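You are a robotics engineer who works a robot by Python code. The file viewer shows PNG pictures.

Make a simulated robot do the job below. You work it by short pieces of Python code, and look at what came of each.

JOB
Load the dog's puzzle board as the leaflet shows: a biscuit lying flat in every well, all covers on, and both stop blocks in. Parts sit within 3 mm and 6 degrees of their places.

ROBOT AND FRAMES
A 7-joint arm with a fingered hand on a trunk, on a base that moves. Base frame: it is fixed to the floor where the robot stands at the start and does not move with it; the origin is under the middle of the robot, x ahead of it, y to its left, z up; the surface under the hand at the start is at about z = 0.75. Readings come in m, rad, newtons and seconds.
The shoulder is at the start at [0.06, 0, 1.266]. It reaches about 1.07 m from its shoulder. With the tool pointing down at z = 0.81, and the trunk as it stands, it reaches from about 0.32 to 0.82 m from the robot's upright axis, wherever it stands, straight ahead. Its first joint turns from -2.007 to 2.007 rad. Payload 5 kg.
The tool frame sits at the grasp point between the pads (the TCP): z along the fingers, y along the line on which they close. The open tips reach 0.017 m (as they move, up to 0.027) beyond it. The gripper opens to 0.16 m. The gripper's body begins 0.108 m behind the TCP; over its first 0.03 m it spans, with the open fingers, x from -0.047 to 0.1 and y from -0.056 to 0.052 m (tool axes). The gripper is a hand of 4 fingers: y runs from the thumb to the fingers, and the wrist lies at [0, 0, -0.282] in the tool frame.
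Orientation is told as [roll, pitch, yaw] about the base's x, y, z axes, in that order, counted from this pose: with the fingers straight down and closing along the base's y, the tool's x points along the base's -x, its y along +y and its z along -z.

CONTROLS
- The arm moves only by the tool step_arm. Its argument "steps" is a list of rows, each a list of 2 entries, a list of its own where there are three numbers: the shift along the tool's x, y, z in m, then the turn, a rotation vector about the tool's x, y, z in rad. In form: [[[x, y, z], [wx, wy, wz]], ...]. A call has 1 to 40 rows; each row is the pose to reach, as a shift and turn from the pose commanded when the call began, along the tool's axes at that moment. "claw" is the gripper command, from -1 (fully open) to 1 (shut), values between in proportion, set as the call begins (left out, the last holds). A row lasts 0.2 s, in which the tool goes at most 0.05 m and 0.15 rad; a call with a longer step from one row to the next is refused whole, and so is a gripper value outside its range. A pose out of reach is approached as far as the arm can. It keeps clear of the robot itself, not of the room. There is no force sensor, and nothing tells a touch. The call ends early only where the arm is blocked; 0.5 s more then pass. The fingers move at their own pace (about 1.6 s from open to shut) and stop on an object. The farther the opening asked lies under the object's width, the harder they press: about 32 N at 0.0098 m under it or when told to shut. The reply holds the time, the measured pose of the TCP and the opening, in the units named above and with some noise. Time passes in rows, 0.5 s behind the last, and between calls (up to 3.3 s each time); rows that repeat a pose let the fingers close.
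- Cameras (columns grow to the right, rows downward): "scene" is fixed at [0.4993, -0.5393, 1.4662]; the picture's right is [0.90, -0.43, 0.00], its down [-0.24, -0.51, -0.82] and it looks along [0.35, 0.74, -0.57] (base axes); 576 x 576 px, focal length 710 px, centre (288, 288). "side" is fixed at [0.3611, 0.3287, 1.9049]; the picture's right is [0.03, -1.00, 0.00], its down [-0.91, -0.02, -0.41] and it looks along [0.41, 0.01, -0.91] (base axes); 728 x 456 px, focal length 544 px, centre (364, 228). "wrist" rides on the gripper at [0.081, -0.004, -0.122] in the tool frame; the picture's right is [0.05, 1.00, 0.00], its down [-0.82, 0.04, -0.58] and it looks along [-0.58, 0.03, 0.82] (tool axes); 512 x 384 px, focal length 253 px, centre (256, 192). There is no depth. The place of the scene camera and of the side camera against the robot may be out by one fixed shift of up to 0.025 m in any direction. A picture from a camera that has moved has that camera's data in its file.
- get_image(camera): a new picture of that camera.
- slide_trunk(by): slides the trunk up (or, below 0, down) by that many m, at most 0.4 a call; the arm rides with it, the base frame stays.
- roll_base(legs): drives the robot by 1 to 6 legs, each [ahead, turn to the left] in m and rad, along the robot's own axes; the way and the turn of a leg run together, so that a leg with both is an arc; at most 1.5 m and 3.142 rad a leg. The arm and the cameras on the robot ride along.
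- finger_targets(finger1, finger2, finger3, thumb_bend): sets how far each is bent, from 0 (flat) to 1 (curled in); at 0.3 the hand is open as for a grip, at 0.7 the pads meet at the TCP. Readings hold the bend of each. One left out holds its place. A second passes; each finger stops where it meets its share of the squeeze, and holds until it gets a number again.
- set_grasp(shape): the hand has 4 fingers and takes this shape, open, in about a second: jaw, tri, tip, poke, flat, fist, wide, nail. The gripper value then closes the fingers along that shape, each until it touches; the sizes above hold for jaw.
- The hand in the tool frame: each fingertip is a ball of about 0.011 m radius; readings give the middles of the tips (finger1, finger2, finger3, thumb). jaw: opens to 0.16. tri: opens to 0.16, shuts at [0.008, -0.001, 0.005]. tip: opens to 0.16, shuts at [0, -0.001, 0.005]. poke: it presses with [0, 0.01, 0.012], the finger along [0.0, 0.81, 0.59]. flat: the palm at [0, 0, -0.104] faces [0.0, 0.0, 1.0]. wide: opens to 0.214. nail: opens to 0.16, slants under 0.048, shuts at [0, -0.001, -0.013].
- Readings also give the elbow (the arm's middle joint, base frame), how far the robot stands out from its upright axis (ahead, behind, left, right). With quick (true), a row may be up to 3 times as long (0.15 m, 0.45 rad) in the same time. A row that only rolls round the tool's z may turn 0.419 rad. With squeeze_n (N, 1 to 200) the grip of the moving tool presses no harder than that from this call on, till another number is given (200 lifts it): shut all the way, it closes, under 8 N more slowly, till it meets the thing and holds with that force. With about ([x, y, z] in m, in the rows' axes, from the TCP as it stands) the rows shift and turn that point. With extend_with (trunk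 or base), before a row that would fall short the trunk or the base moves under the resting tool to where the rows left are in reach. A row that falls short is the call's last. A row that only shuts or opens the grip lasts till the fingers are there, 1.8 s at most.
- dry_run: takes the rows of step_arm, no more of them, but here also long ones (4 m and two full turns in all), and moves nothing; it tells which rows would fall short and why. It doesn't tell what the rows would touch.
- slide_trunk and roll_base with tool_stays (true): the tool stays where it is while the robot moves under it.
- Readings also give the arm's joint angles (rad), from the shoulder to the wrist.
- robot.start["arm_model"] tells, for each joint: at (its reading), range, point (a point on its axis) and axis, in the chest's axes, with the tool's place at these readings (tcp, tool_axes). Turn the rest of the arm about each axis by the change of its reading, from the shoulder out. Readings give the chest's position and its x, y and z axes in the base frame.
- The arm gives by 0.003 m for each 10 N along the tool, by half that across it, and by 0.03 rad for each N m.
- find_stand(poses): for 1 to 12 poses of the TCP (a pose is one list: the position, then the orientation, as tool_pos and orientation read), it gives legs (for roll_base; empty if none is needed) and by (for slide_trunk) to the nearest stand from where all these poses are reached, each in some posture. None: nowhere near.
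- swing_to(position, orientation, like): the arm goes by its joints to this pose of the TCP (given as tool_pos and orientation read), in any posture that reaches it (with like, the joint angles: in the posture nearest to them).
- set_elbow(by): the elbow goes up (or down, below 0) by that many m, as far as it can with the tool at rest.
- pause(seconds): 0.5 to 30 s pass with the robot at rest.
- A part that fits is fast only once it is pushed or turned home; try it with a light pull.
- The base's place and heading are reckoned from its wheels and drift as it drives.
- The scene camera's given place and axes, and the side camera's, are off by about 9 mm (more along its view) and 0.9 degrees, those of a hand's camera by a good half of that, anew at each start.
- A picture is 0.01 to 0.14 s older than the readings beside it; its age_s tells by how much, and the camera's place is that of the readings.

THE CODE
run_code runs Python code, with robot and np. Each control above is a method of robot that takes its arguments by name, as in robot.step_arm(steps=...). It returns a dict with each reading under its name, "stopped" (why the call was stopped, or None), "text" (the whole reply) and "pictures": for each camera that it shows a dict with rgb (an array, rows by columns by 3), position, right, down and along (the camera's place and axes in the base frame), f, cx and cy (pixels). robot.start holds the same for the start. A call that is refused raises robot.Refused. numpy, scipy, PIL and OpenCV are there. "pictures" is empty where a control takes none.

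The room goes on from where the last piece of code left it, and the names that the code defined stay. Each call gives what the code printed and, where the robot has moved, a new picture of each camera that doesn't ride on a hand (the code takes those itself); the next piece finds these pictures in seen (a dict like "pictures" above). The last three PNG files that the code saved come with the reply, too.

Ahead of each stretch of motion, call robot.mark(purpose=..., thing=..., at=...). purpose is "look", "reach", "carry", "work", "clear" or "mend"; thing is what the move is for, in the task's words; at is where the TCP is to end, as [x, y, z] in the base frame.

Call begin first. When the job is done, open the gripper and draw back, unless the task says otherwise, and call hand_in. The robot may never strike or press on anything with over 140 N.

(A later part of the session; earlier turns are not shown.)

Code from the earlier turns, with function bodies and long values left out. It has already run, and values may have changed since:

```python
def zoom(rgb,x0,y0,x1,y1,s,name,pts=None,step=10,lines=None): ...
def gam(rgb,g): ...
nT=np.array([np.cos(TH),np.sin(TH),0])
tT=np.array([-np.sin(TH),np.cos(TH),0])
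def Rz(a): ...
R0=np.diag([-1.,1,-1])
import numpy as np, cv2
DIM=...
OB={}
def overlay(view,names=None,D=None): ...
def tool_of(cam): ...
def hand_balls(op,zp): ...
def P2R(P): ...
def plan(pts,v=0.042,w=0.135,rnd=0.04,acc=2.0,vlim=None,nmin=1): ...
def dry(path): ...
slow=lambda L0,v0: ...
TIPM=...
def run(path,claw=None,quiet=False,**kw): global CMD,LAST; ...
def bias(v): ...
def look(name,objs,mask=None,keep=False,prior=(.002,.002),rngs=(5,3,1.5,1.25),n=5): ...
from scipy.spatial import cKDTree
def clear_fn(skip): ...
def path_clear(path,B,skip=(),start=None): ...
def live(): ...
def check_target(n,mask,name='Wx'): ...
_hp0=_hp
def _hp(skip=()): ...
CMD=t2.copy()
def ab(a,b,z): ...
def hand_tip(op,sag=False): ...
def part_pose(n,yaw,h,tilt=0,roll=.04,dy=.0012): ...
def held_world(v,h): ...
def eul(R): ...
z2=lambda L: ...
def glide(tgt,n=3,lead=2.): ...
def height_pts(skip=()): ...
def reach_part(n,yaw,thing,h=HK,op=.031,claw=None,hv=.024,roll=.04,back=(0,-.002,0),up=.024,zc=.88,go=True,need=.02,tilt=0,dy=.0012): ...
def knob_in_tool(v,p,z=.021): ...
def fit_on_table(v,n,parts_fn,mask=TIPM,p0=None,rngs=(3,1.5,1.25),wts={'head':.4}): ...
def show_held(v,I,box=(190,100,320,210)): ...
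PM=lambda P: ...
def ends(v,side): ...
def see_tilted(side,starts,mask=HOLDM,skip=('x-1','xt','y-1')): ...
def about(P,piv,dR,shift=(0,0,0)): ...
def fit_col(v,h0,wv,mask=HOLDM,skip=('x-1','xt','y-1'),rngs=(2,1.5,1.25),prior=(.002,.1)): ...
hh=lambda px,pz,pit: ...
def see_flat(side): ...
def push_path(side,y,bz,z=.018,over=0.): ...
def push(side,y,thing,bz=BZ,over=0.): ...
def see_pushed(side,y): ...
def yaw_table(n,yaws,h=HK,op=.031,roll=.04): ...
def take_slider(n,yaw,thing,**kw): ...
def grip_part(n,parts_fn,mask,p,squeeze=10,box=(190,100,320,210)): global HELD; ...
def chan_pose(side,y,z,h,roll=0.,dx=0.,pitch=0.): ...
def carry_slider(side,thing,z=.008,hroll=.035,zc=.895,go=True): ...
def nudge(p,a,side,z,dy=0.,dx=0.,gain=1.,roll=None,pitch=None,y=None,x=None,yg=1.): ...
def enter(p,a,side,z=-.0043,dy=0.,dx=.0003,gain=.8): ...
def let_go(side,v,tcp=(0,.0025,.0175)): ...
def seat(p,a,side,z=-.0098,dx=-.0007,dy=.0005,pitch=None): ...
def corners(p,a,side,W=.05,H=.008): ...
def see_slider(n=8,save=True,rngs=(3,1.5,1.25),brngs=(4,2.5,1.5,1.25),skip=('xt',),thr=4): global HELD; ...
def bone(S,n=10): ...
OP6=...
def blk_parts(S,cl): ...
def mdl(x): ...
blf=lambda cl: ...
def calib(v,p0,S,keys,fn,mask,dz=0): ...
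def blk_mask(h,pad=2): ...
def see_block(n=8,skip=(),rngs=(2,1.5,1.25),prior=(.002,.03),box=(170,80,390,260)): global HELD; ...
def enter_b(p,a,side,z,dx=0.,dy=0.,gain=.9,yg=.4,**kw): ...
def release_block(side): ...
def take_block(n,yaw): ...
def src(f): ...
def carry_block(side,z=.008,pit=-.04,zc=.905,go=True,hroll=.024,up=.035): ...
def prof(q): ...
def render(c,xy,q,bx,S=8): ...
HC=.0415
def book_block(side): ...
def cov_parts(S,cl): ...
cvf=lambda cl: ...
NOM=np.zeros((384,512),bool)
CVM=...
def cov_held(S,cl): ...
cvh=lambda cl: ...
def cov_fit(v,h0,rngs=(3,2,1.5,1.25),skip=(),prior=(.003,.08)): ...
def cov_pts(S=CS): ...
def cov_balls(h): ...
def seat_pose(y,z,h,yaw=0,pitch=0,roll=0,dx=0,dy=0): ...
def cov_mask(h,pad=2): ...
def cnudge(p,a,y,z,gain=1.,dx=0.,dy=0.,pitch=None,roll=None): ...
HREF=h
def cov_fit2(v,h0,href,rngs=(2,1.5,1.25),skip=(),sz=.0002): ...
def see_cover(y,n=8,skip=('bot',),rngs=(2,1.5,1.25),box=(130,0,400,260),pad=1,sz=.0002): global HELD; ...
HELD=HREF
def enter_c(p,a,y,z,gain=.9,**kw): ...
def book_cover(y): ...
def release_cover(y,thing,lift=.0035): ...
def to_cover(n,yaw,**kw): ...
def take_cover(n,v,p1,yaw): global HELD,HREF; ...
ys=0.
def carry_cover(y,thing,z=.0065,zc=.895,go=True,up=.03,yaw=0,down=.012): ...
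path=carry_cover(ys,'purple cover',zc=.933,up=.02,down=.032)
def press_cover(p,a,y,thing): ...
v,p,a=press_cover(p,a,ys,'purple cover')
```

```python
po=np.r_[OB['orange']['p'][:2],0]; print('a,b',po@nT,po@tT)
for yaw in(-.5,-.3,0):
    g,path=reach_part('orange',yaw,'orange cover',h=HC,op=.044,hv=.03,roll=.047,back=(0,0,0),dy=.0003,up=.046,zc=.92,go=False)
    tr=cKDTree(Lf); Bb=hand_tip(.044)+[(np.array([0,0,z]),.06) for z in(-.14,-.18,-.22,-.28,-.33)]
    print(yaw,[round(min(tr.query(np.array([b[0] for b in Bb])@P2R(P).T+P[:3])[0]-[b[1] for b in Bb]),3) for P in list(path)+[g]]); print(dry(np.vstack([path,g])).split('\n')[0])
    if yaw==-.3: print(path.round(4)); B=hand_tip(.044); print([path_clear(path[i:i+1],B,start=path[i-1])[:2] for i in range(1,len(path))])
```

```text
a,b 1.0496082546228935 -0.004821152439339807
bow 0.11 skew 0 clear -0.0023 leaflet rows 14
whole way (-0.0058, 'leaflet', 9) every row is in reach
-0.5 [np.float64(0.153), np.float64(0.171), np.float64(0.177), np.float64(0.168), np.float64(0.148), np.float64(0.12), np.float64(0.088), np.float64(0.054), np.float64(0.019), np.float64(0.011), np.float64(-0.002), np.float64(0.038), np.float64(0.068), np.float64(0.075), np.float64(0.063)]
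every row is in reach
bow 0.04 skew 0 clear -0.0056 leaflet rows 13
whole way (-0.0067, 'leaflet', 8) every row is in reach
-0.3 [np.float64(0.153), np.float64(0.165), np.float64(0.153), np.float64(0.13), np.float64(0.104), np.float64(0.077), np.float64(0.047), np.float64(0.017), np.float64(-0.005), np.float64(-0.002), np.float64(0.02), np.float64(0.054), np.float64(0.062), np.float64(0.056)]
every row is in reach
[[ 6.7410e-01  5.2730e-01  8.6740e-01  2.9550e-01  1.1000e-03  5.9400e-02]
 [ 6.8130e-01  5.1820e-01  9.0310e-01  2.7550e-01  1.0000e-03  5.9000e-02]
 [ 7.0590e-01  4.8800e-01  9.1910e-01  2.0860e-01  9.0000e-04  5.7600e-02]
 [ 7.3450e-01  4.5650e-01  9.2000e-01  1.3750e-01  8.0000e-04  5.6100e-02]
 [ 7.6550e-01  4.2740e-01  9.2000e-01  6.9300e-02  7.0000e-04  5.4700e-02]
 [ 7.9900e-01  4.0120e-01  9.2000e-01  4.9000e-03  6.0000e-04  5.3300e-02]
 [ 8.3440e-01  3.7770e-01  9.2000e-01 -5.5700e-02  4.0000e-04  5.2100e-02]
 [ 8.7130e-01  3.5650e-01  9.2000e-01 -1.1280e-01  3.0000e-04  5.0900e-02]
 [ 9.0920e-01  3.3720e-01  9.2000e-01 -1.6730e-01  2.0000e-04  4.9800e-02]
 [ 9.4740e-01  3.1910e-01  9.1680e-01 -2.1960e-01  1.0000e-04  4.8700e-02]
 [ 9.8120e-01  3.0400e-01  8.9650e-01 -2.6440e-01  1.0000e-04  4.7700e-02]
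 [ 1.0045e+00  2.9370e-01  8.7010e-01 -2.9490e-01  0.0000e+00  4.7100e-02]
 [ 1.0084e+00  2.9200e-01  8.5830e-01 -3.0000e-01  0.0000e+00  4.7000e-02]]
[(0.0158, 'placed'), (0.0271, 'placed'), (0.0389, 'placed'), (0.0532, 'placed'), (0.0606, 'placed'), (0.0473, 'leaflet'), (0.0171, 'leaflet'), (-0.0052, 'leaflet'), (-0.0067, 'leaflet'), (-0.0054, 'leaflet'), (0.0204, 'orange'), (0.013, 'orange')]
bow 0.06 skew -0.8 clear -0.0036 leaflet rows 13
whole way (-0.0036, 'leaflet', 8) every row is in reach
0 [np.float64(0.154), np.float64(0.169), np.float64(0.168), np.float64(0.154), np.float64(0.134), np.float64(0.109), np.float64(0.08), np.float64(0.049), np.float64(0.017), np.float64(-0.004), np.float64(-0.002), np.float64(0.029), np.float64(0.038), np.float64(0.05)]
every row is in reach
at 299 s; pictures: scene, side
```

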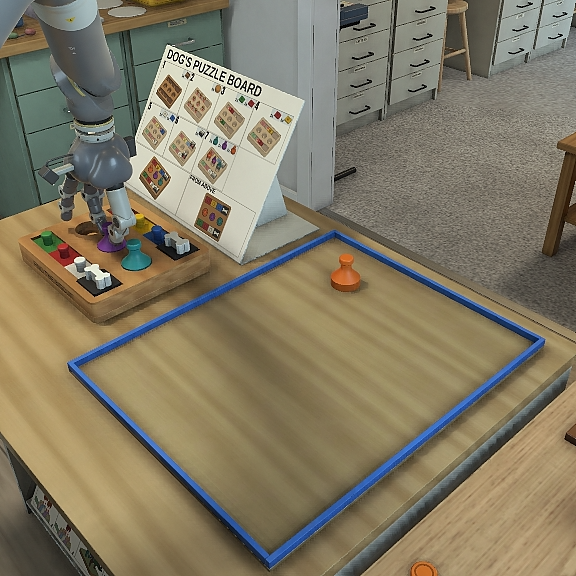

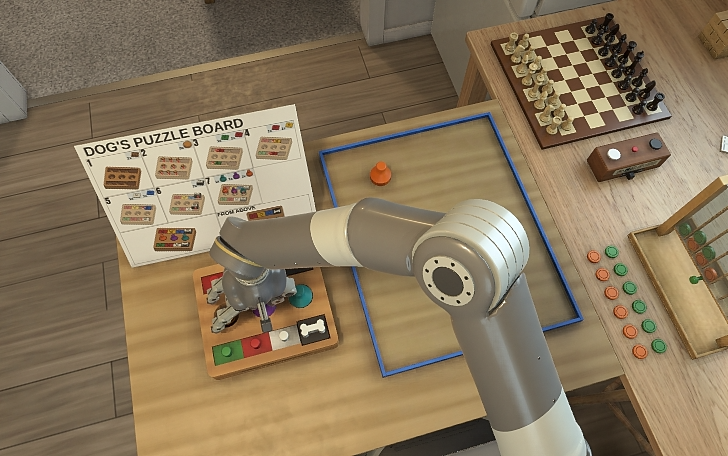

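```python
BODY=[(np.array([0,0,z]),.06) for z in(-.14,-.18,-.22,-.28,-.33)]
def curve2(s,t,cp,sk,zc,up,down,N=30):
    u=np.linspace(0,1,N+1); D=s+(t-s)*u[:,None]
    D[:,:2]=((1-u)**2)[:,None]*s[:2]+(2*u*(1-u))[:,None]*cp[:2]+(u*u)[:,None]*t[:2]
    d=np.r_[0,np.cumsum(np.linalg.norm(np.diff(D[:,:2],axis=0),axis=1))]; L=d[-1]; u=d/L
    w=u+sk*u*(1-u); D[:,3:]=s[3:]+(t-s)[3:]*w[:,None]; k=min(.4,.07/L)
    s1=s[2]+up; t1=t[2]+down; zc=max(zc,s1,t1); e0=np.clip(u/k,0,1); e1=np.clip((1-u)/k,0,1)
    D[:,2]=zc-(zc-s1)*(1-e0)**2-(zc-t1)*(1-e1)**2
    return [s]+list(D)+[t]
def way(s,t,B,zc,up,down,cps,sks=(0,-.6,.6),end=.006):
    f=clear_fn(()); tr=cKDTree(Lf); Bb=B+BODY; Cb=np.array([b[0] for b in Bb]); rb=np.array([b[1] for b in Bb]); out=[]
    for cp in cps:
        for sk in sks:
            p=plan(curve2(s,t,ab(*cp,0),sk,zc,up,down),v=.044,w=.14,rnd=.02,vlim=slow(.003,end))
            q=np.vstack([s,p]); q=np.vstack([[a+(b-a)*x for x in(.33,.66,1)] for a,b in zip(q[:-1],q[1:])])
            far=(np.linalg.norm(q[:,:2]-s[:2],axis=1)>.03)&(np.linalg.norm(q[:,:2]-t[:2],axis=1)>=.03)
            c=min((f(P[:3],P2R(P),B) for P in q[far]),key=lambda x:x[0]); cl=min((tr.query(Cb@P2R(P).T+P[:3])[0]-rb).min() for P in q)
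            out.append((max(0,.018-c[0])*1000+max(0,.04-cl)*500+len(p)+abs(sk)*.5-cl*10,cp,sk,round(c[0],4),c[1],round(cl,4),len(p),p))
    out.sort(key=lambda x:x[0]); print(np.round(out[0][0],1),out[0][1:7]); return out[0][7]
s0=CMD.copy(); s0[2]+=.002; print(s0[:2]@nT[:2],s0[:2]@tT[:2])
cps=[(a_,b_) for a_ in(.8,.86,.92) for b_ in(.14,.08,.02,-.04)]
for yaw in(-.6,-.3,.3,.7,1.0,1.3):
    g=part_pose('orange',yaw,HC,roll=.047,dy=.0003); hov=g.copy(); hov[2]+=.03; print(yaw,end=' ')
    pth=way(s0,hov,hand_tip(.044),.91,.044,.01,cps); print('   ',dry(np.vstack([pth,g])).split('\n')[0])
yaw_table('orange',[.7,1.,1.3],h=HC,op=.044,roll=.047)
```

```text
0.7955628992288554 0.31547550234440463
-0.6 17.0 ((0.8, -0.04), 0.6, np.float64(0.0223), np.str_('placed'), np.float64(0.034), 14)
    every row is in reach
-0.3 21.7 ((0.8, -0.04), 0.6, np.float64(0.0223), np.str_('placed'), np.float64(0.0247), 14)
    every row is in reach
0.3 23.4 ((0.86, -0.04), 0, np.float64(0.0215), np.str_('leaflet'), np.float64(0.0207), 14)
    every row is in reach
0.7 23.0 ((0.92, -0.04), 0, np.float64(0.0226), np.str_('placed'), np.float64(0.0196), 13)
    every row is in reach
1.0 16.2 ((0.8, 0.14), 0, np.float64(0.0248), np.str_('placed'), np.float64(0.033), 13)
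    every row is in reach
1.3 12.3 ((0.8, 0.14), 0, np.float64(0.0248), np.str_('placed'), np.float64(0.065), 13)
    every row is in reach
0.7 [(np.float64(31.3), 'leaflet'), (np.float64(24.2), 'tray')]
1.0 [(np.float64(29.8), 'leaflet'), (np.float64(28.6), 'tray')]
1.3 [(np.float64(45.7), 'tray'), (np.float64(40.3), 'tray')]
at 299 s; pictures: scene, side
```

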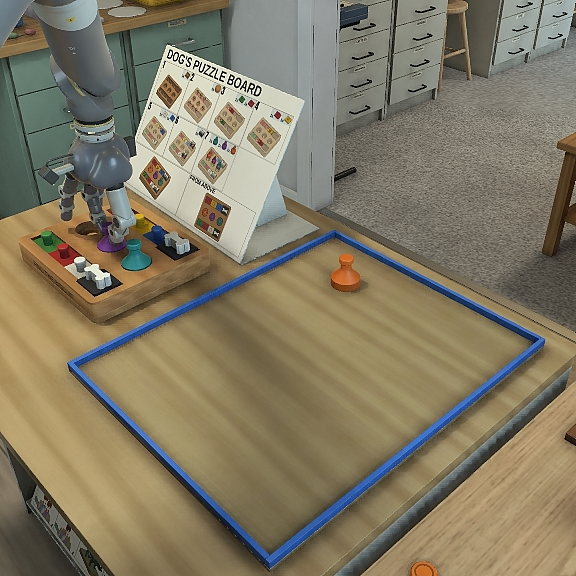

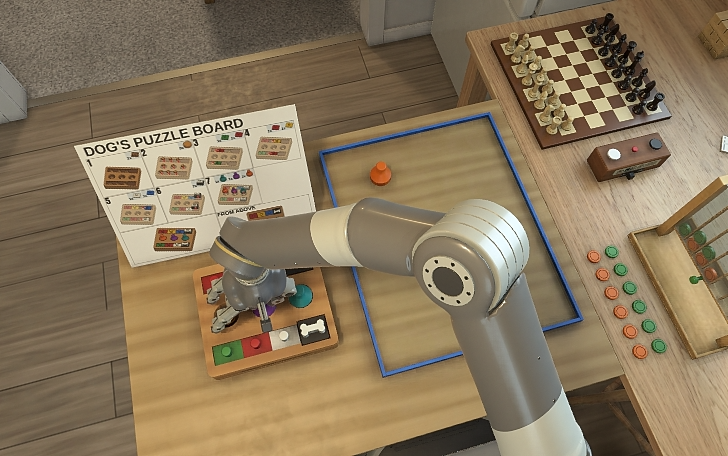

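```python
release_cover(ys,'purple cover',lift=.0024)
YO=1.3; g=part_pose('orange',YO,HC,roll=.047,dy=.0003); hov=g.copy(); hov[2]+=.03
pth=way(CMD.copy(),hov,hand_tip(.044),.912,.046,.01,[(.8,.14),(.82,.12),(.84,.1)],sks=(0,)); print(pth.round(4))
B=hand_tip(.044); print([path_clear(pth[i:i+1],B,start=pth[i-1])[:2] for i in range(1,len(pth))])
assert dry(pth).startswith('every') and path_clear(pth[1:],B,start=pth[0])[0]>.006
robot.mark(purpose='reach',thing='orange cover',at=g[:3].round(4).tolist()); run(pth)
v,p1=check_target('orange',OP6|TIPM); knob_in_tool(v,p1,.036)
zoom(v['rgb'],0,0,512,384,2,'f.png',step=0,lines=[[p,p+.3] for p in overlay(v,live())])
```

```text
t 300.3 rows 2 err [-1.5  0.8 -0.5 -0.5  2.9  3.6] open 0.0286 tips [-0.0006, 0.0254, 0.0074] [-0.0002, -0.0266, 0.0039] bend [0.22, 0.63, 0.22, 0.63] 
12.3 ((0.8, 0.14), 0, np.float64(0.0267), np.str_('placed'), np.float64(0.065), 13)
[[6.7410e-01 5.2730e-01 8.7010e-01 2.9550e-01 1.1000e-03 5.9400e-02]
 [6.7910e-01 5.1340e-01 9.0240e-01 3.3020e-01 1.0000e-03 5.8900e-02]
 [6.9750e-01 4.7590e-01 9.1130e-01 4.2870e-01 9.0000e-04 5.7700e-02]
 [7.2240e-01 4.4100e-01 9.1200e-01 5.2960e-01 8.0000e-04 5.6500e-02]
 [7.5240e-01 4.1030e-01 9.1200e-01 6.3060e-01 7.0000e-04 5.5200e-02]
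 [7.8610e-01 3.8380e-01 9.1200e-01 7.3160e-01 6.0000e-04 5.4000e-02]
 [8.2240e-01 3.6110e-01 9.1200e-01 8.3260e-01 5.0000e-04 5.2800e-02]
 [8.6070e-01 3.4160e-01 9.1200e-01 9.3360e-01 4.0000e-04 5.1500e-02]
 [9.0020e-01 3.2500e-01 9.1200e-01 1.0345e+00 3.0000e-04 5.0300e-02]
 [9.4070e-01 3.1070e-01 9.1160e-01 1.1355e+00 2.0000e-04 4.9000e-02]
 [9.7880e-01 2.9940e-01 8.9710e-01 1.2290e+00 1.0000e-04 4.7900e-02]
 [1.0045e+00 2.9270e-01 8.7100e-01 1.2915e+00 0.0000e+00 4.7100e-02]
 [1.0080e+00 2.9180e-01 8.5830e-01 1.3000e+00 0.0000e+00 4.7000e-02]]
[(0.0079, 'placed'), (0.0235, 'placed'), (0.0326, 'placed'), (0.0339, 'placed'), (0.048, 'placed'), (0.0595, 'placed'), (0.0668, 'placed'), (0.0797, 'placed'), (0.0578, 'orange'), (0.0391, 'orange'), (0.0188, 'orange'), (0.0129, 'orange')]
t 303.6 rows 13 err [-0.1  2.5 -1.5 -0.  -0.   1. ] open 0.044 tips [0.0002, 0.0328, 0.0068] [-0.0001, -0.0359, 0.004] bend [0.02, 0.59, 0.02, 0.59] 
Wx fit [ 1.5 -1.  -1.1 -0.1  0.  -1. ] 0.13 36 bias [ 1.5  2.7 -1.8 -0.7  0.8 -0.7]
orange seen off by [ 0.1  1.6 29.4] (np.float64(0.06805028680546799), 18)
knob in tool [ 1.5 -0.8 33.7] h 69.7
at 304 s; pictures: scene, side, f.png
```

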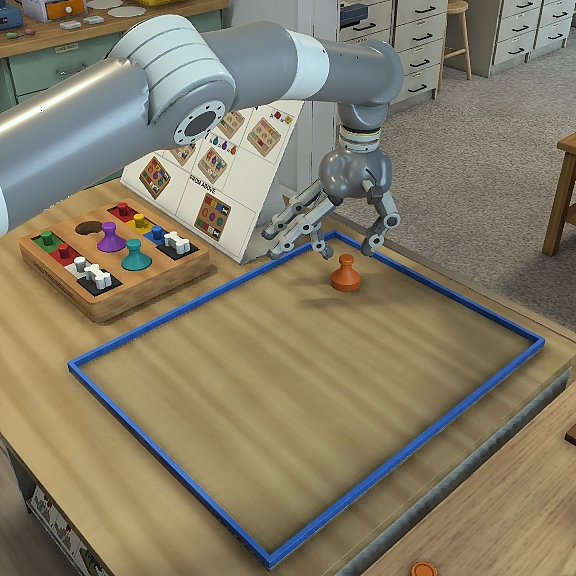

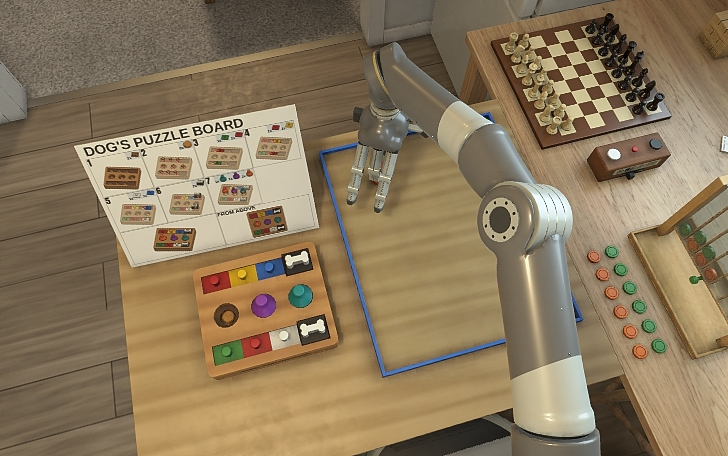

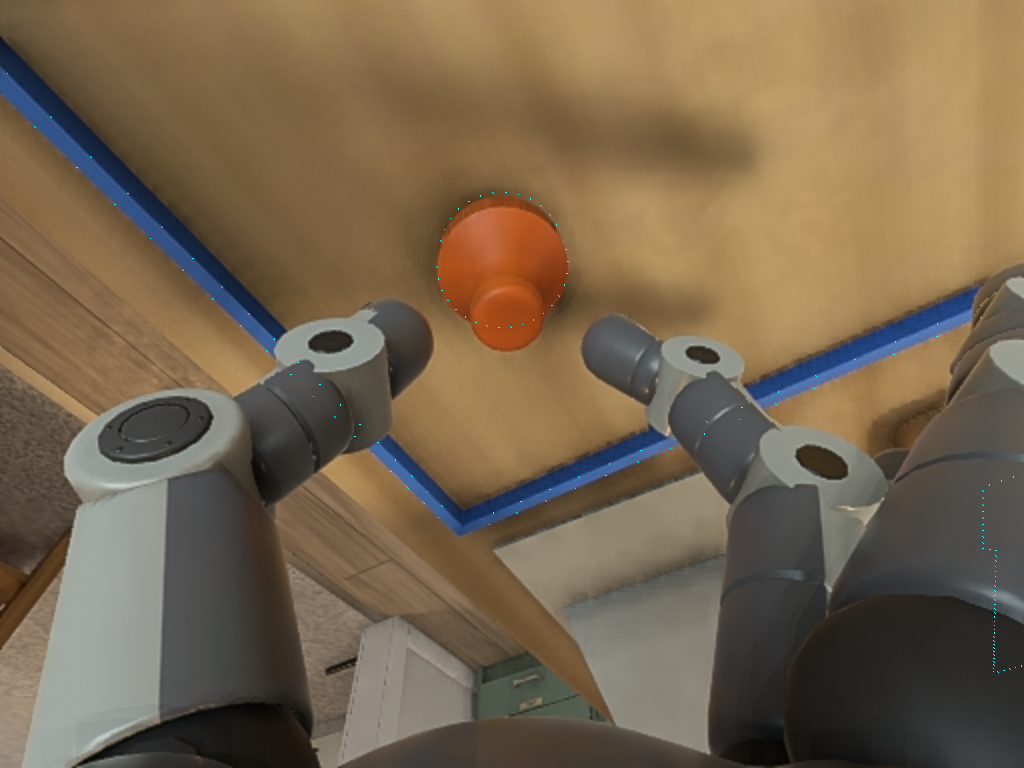

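```python
def take_cover(n,v,p1,yaw,gain=(.9,.9,.6)):
    global HELD,HREF
    OB[n]['p']=np.r_[p1[:2],0]; g=part_pose(n,yaw,HC,roll=.047,dy=.0003); bz=bias(v); tgt=g.copy(); tgt[:3]-=bz[:3]*np.array(gain)
    run(glide(tgt,4))
    v=look('Wx',[o for o in live() if o!=n],OP6|TIPM,n=8); pc=fit_on_table(v,n,cvf,mask=NOM,wts={}); k=knob_in_tool(v,pc,.036)
    zoom(gam(v['rgb'],.8),170,80,350,240,6,'w.png',step=0)
    assert abs(k[0])<.0018 and abs(k[1])<.003 and abs(k[2]-.0055)<.0015
    run([CMD,CMD],claw=1,squeeze_n=10)
    v=look('Wx',[o for o in live() if o!=n],OP6|TIPM|CVM,n=8)
    t,R=tool_of(v['cam']); h0=(np.array([k[0],-.0019,t[2]-DIM['zt']]),R.T@Rz(CMD[3]))
    h,I=cov_fit(v,h0); tw,Rw=held_world(v,h)
    print((h[0]*1000).round(2),eul(R0@h[1]).round(3),'moved',((tw-np.r_[pc[:2],DIM['zt']])*1000).round(2),eul(Rw).round(3),I['res'],I['by'])
    show_held(v,I,(200,100,310,215)); HELD=HREF=h; OB[n]['gone']=True; return v
v=take_cover('orange',v,p1,YO)
```

```text
t 304.7 rows 4 err [-0.5  1.1  0.6 -4.  -1.  -1. ] open 0.044 tips [0.0002, 0.0328, 0.0068] [-0.0001, -0.0359, 0.004] bend [0.02, 0.59, 0.02, 0.59] 
Wx fit [ 1.9 -0.7 -0.8 -0.5 -0.4 -0.1] 0.15 37 bias [ 1.1  1.1  0.4 -1.7  1.9 -2.2]
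orange off by [ 0.1 -0.5 -1.1] res 0.11 73
knob in tool [-0.9 -0.8  7. ] h 43.0
t 306.8 rows 2 err [-0.4  1.   0.2 -4.   1.  -1. ] open 0.0159 tips [0.0008, 0.015, 0.0061] [0.0004, -0.0201, 0.0039] bend [0.16, 0.67, 0.16, 0.65] 
Wx fit [ 1.8 -1.  -1.  -0.7 -0.5  0. ] 0.14 22 bias [ 1.1  0.7 -0.2 -1.8  2.  -2.3]
[-0.75 -3.24 42.  ] [ 0.     0.013 -0.059] moved [ 0.82 -0.63  0.3 ] [ 1.299  0.011 -0.014] 0.07311965530718473 {np.str_('bot'): (20, -0.05), np.str_('head'): (20, 0.02), np.str_('rimR'): (5, -0.06), np.str_('rimn'): (16, 0.02)}
at 307 s; pictures: scene, side, w.png
```

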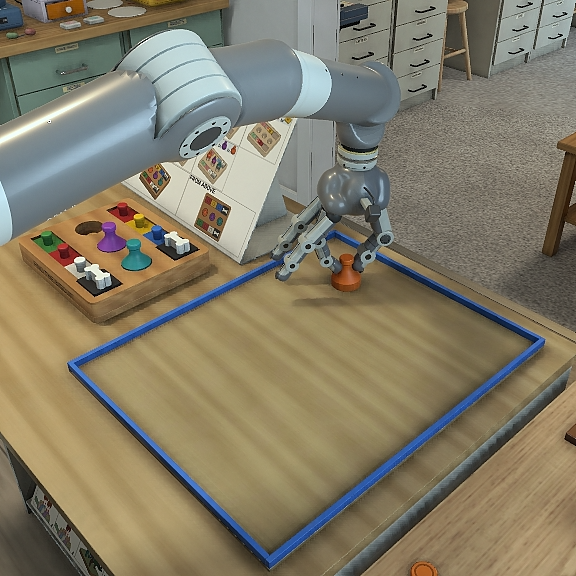

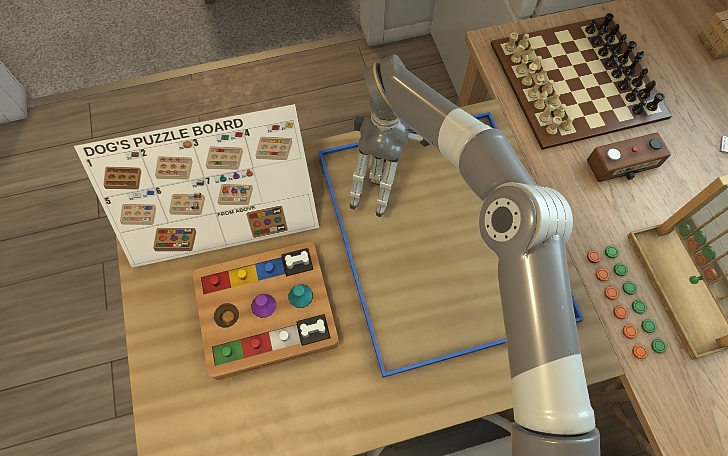

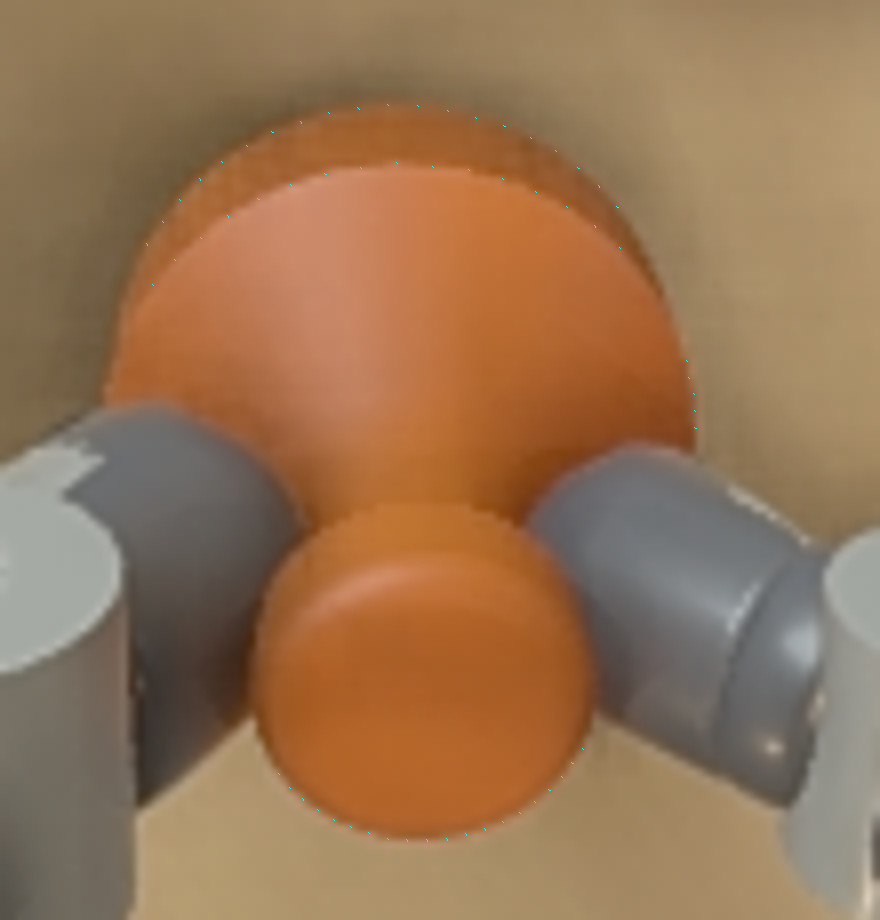

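```python
ys=DIM['sp']; hov=seat_pose(ys,.0065,HELD); hov[:3]-=[.0005,.0003,0]; print(hov.round(4),hov[:2]@nT[:2],hov[:2]@tT[:2])
B=hand_tip(.018,True)+cov_balls(HELD)
pth=way(CMD.copy(),hov,B,.935,.02,.034,[(a_,b_) for a_ in(.78,.84,.9) for b_ in(.2,.14,.08)],sks=(0,-.6),end=.005)
pth=np.vstack([pth[:-1],pth[-1]+[0,0,.0025,0,0,0],pth[-1]]); print(pth.round(4)); print([path_clear(pth[i:i+1],B,start=pth[i-1])[:2] for i in range(1,len(pth))]); print(dry(pth).split('\n')[0])
```

```text
[0.6503 0.6033 0.8712 0.295  0.0134 0.059 ] 0.7941661713271121 0.39518030552423516
14.4 ((0.9, 0.08), 0, np.float64(0.0233), np.str_('placed'), np.float64(0.0603), 15)
[[1.0053e+00 2.9140e-01 8.4900e-01 1.2969e+00 0.0000e+00 4.7000e-02]
 [9.8970e-01 2.9570e-01 8.8650e-01 1.2633e+00 5.0000e-04 4.7400e-02]
 [9.6580e-01 3.0430e-01 9.2170e-01 1.2104e+00 1.2000e-03 4.8100e-02]
 [9.2960e-01 3.2140e-01 9.3500e-01 1.1271e+00 2.3000e-03 4.9100e-02]
 [8.9240e-01 3.4410e-01 9.3500e-01 1.0363e+00 3.5000e-03 5.0100e-02]
 [8.5730e-01 3.7010e-01 9.3500e-01 9.4560e-01 4.7000e-03 5.1200e-02]
 [8.2410e-01 3.9840e-01 9.3500e-01 8.5490e-01 6.0000e-03 5.2300e-02]
 [7.9270e-01 4.2870e-01 9.3500e-01 7.6410e-01 7.2000e-03 5.3400e-02]
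 [7.6280e-01 4.6040e-01 9.3500e-01 6.7340e-01 8.4000e-03 5.4500e-02]
 [7.3410e-01 4.9330e-01 9.3500e-01 5.8270e-01 9.6000e-03 5.5600e-02]
 [7.0660e-01 5.2720e-01 9.3500e-01 4.9190e-01 1.0800e-02 5.6600e-02]
 [6.8030e-01 5.6170e-01 9.3220e-01 4.0160e-01 1.2000e-02 5.7700e-02]
 [6.5720e-01 5.9350e-01 9.1380e-01 3.1990e-01 1.3100e-02 5.8700e-02]
 [6.5030e-01 6.0330e-01 8.8160e-01 2.9500e-01 1.3400e-02 5.9000e-02]
 [6.5030e-01 6.0330e-01 8.7370e-01 2.9500e-01 1.3400e-02 5.9000e-02]
 [6.5030e-01 6.0330e-01 8.7120e-01 2.9500e-01 1.3400e-02 5.9000e-02]]
[(0.0605, 'tray'), (0.066, 'leaflet'), (0.0744, 'leaflet'), (0.0668, 'leaflet'), (0.0631, 'leaflet'), (0.0635, 'placed'), (0.0487, 'placed'), (0.0445, 'placed'), (0.0363, 'placed'), (0.0299, 'placed'), (0.0271, 'placed'), (0.0231, 'placed'), (0.0162, 'board'), (0.0084, 'board'), (0.0059, 'board')]
every row is in reach
at 307 s; pictures: scene, side
```

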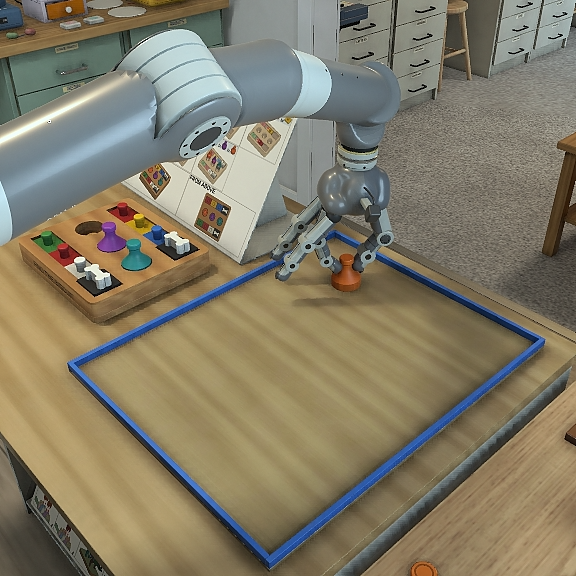

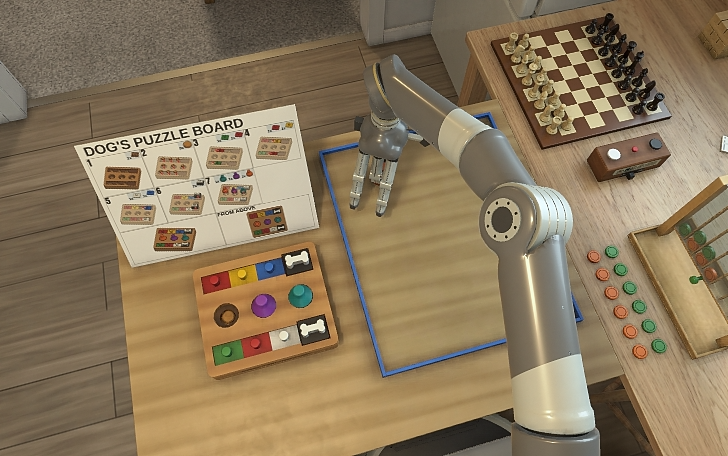

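```python
robot.mark(purpose='carry',thing='orange cover',at=(hov[:3]-[0,0,.0195]).round(4).tolist()); run(pth)
v,p,a=see_cover(ys,skip=()); v,p,a=see_cover(ys); zoom(gam(v['rgb'],.7),205,98,300,170,12,'z.png',step=0)
```

```text
t 310.4 rows 16 err [-1.7  3.7 -0.9  1.   3.6 -3. ] open 0.0162 tips [0.0008, 0.015, 0.0061] [0.0004, -0.0201, 0.0039] bend [0.24, 0.67, 0.24, 0.65] 
held [-0.73 -3.24 41.85] [ 0.     0.027 -0.054] res 0.14 {'bot': (19, -0.01), 'head': (20, -0.0), 'rimR': (5, -0.25), 'rimn': (16, -0.03)} | board fit [-0.7 -0.8  0.6  1.4 -1.6 -1.1] 0.15 97 bias [-0.6  1.6 -0.8  2.3  7.4 -4. ]
cover from its seat [-0.34  1.35  5.88] yaw,pitch,roll [0.0031 0.0064 0.0013]
held [-0.55 -3.05 41.98] [ 0.     0.036 -0.048] res 0.12 {'head': (19, 0.08), 'rimR': (4, -0.02), 'rimn': (16, -0.0)} | board fit [-0.7 -0.8  0.6  1.4 -1.7 -1.1] 0.15 97 bias [-0.5  1.6 -0.8  2.3  7.4 -4. ]
cover from its seat [-0.52  1.55  5.75] yaw,pitch,roll [0.0037 0.0149 0.0074]
at 310 s; pictures: scene, side, w.png, z.png
```

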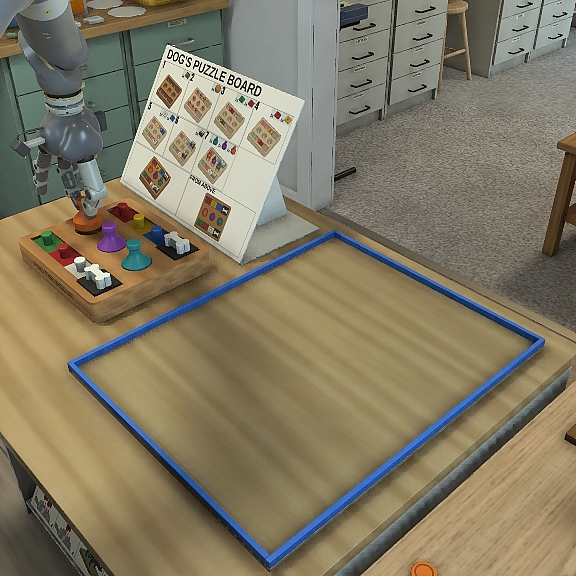

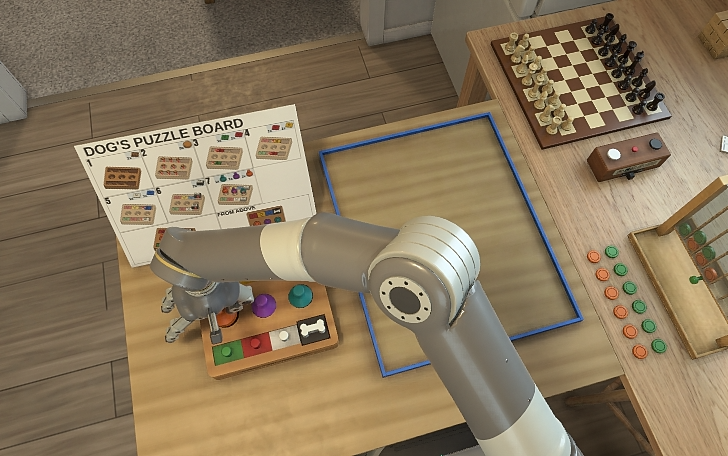

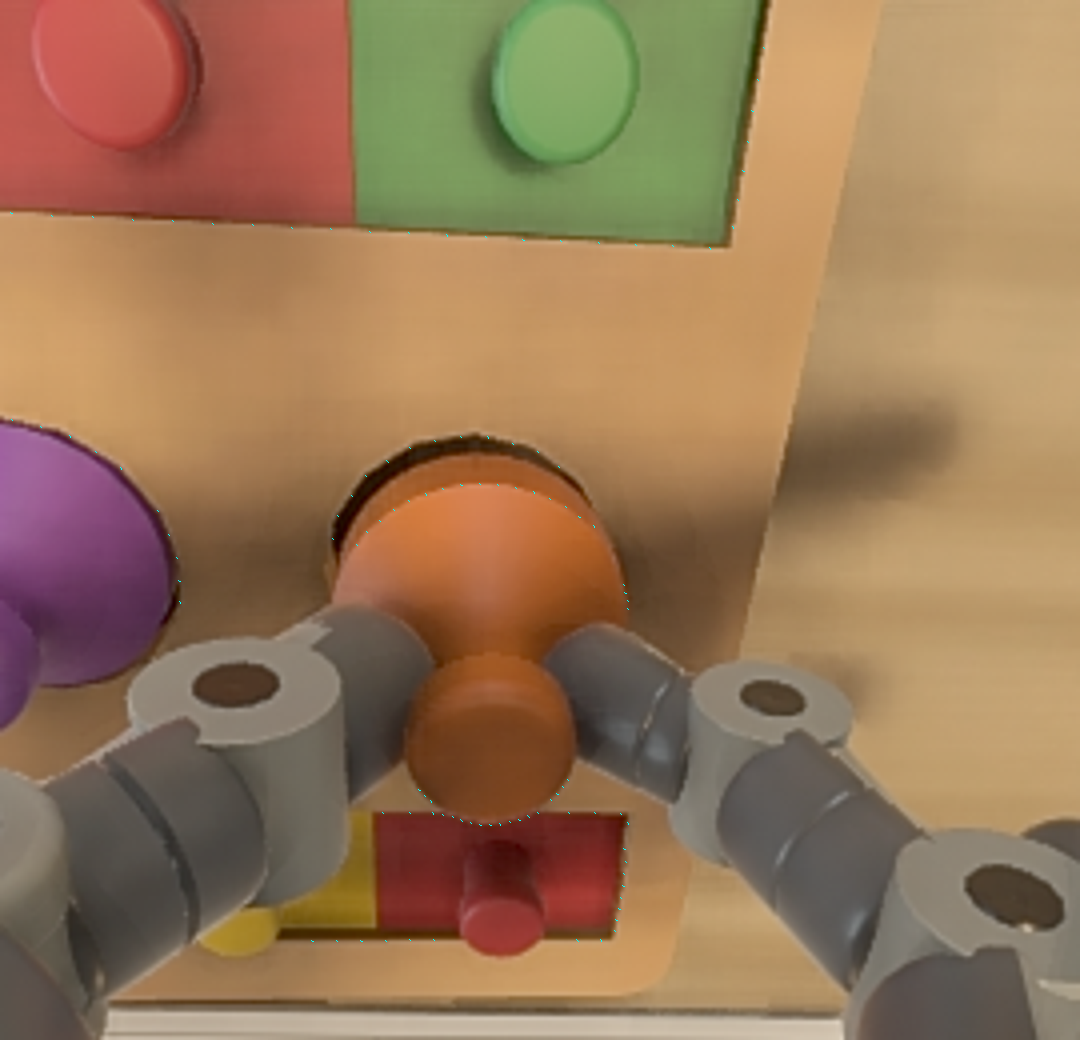

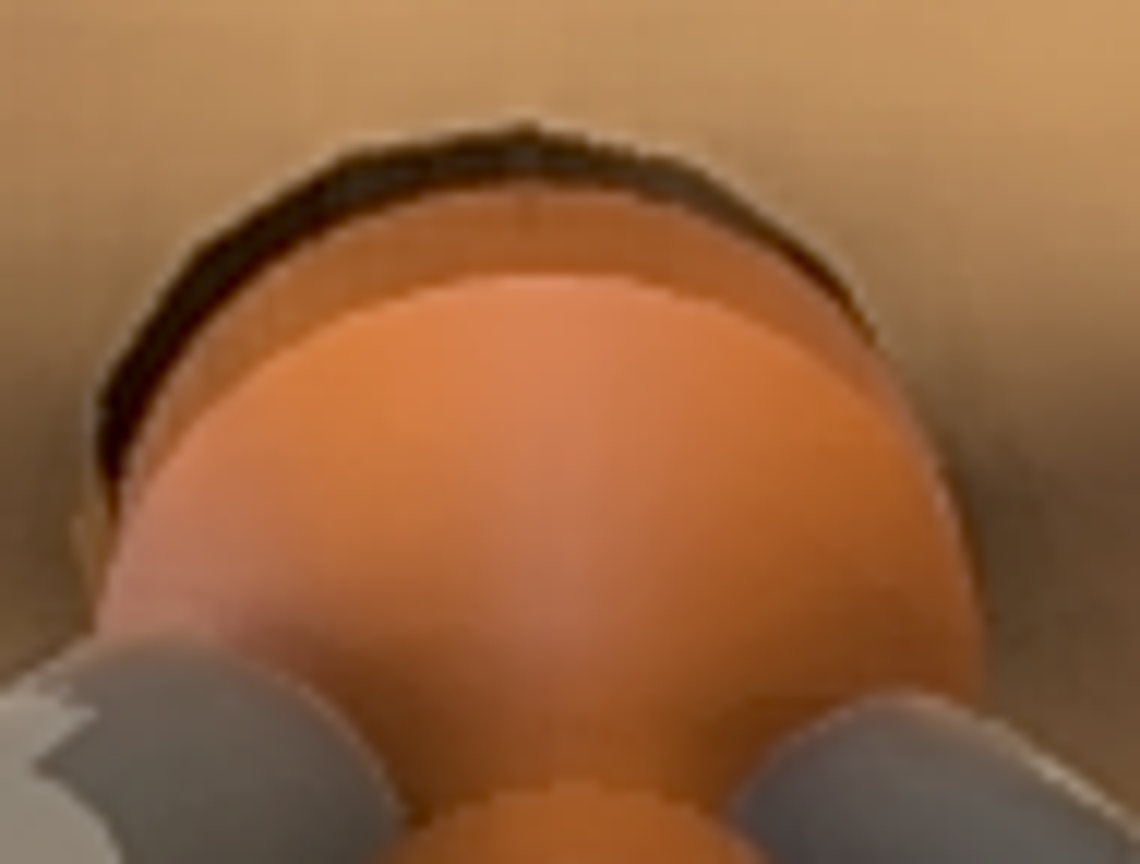

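```python
tgt=cnudge(p,a,ys,.003,gain=.8); print(((tgt-CMD)*1000).round(1)); run(glide(tgt,2))
v,p,a=see_cover(ys); zoom(gam(v['rgb'],.7),205,98,300,170,12,'z.png',step=0)
```

```text
[ 0.8 -1.1 -2.8  0.   0.  -0. ]
t 310.9 rows 2 err [ 0.3  0.9  0.8  1.   3.6 -1. ] open 0.0162 tips [0.0008, 0.015, 0.0061] [0.0004, -0.0201, 0.0039] bend [0.24, 0.67, 0.24, 0.65] 
held [-0.6  -3.03 41.98] [ 0.     0.034 -0.047] res 0.08 {'head': (18, 0.04), 'rimR': (4, -0.01), 'rimn': (15, 0.02)} | board fit [-0.8 -2.   0.7  0.6 -0.9  0.4] 0.2 99 bias [ 0.7  0.1  0.5  2.6  5.3 -2.5]
cover from its seat [ 0.63 -1.39  4.27] yaw,pitch,roll [0.004  0.0148 0.0093]
at 311 s; pictures: scene, side, w.png, z.png
```

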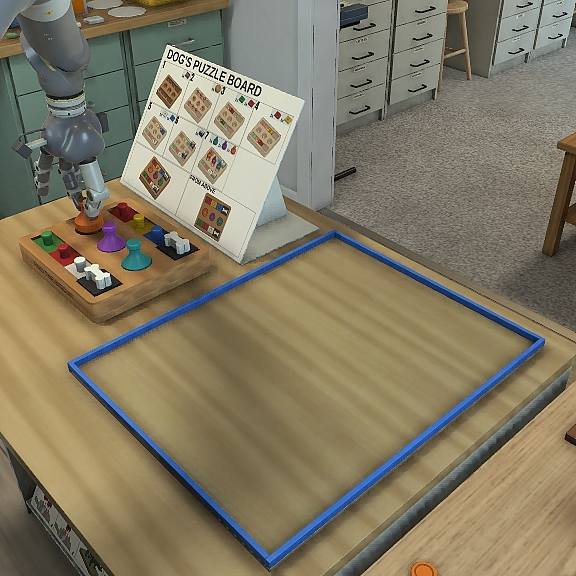

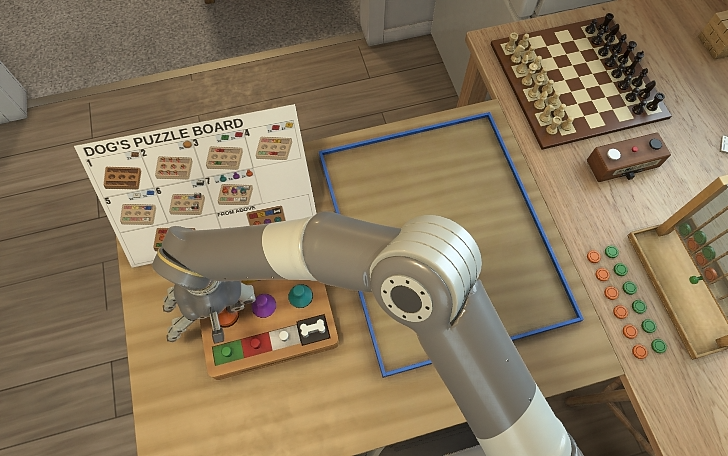

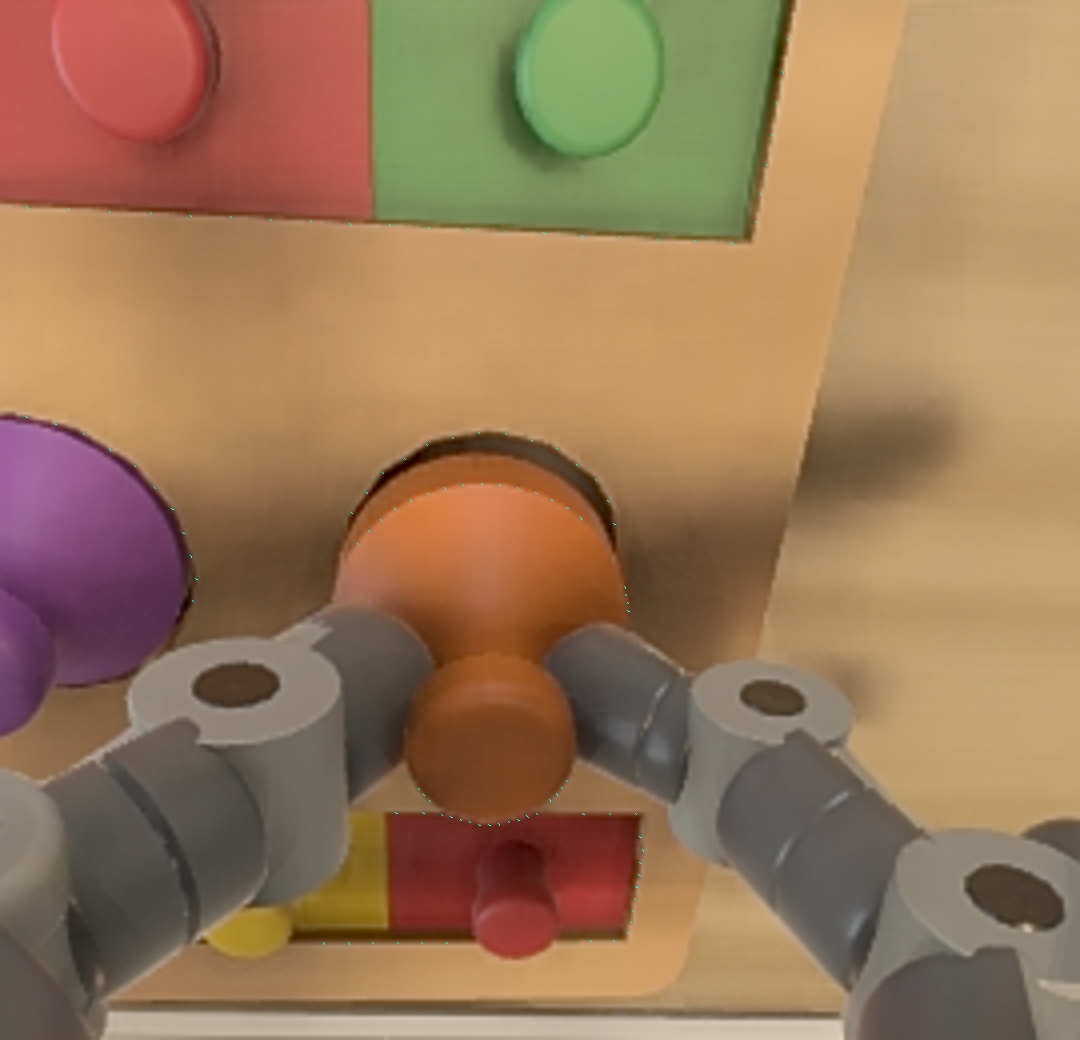

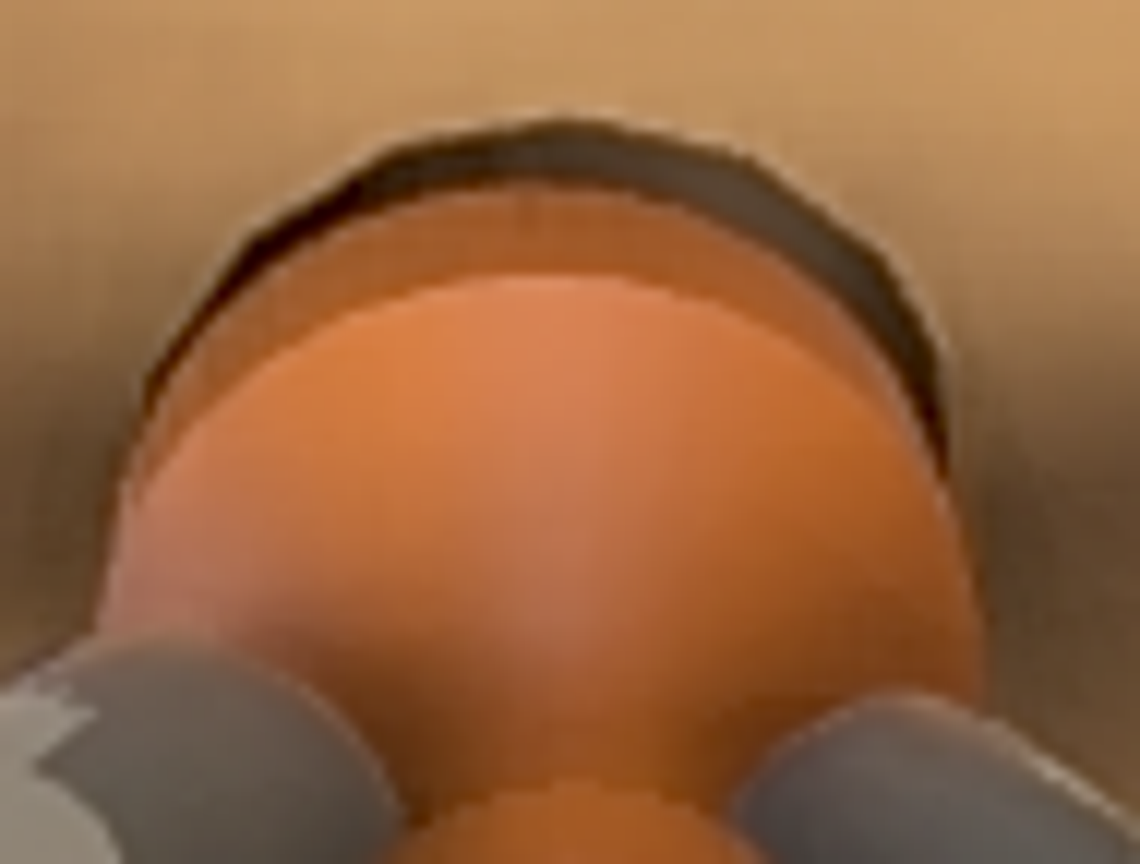

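```python
tgt=cnudge(p,a,ys,.0021,gain=.55); print(((tgt-CMD)*1000).round(1)); run(glide(tgt,2))
v,p,a=see_cover(ys); zoom(gam(v['rgb'],.7),205,98,300,170,12,'z.png',step=0)
```

```text
[-0.6  0.6 -2.2  0.   0.   0. ]
t 311.8 rows 2 err [-1.6  1.1 -0.1  1.   3.6 -1. ] open 0.0163 tips [0.0008, 0.015, 0.0061] [0.0004, -0.0201, 0.0039] bend [0.25, 0.67, 0.25, 0.65] 
held [-1.06 -3.09 41.98] [ 0.     0.012 -0.052] res 0.06 {'head': (17, -0.0), 'rimR': (4, -0.09), 'rimn': (15, -0.01)} | board fit [ 0.3 -1.4  0.5  1.6 -2.1 -1.8] 0.16 99 bias [ 0.2  0.3 -0.2  3.2  6.2 -1.8]
cover from its seat [ 0.33 -0.34  1.39] yaw,pitch,roll [ 0.0033 -0.0079  0.0048]
at 312 s; pictures: scene, side, w.png, z.png
```

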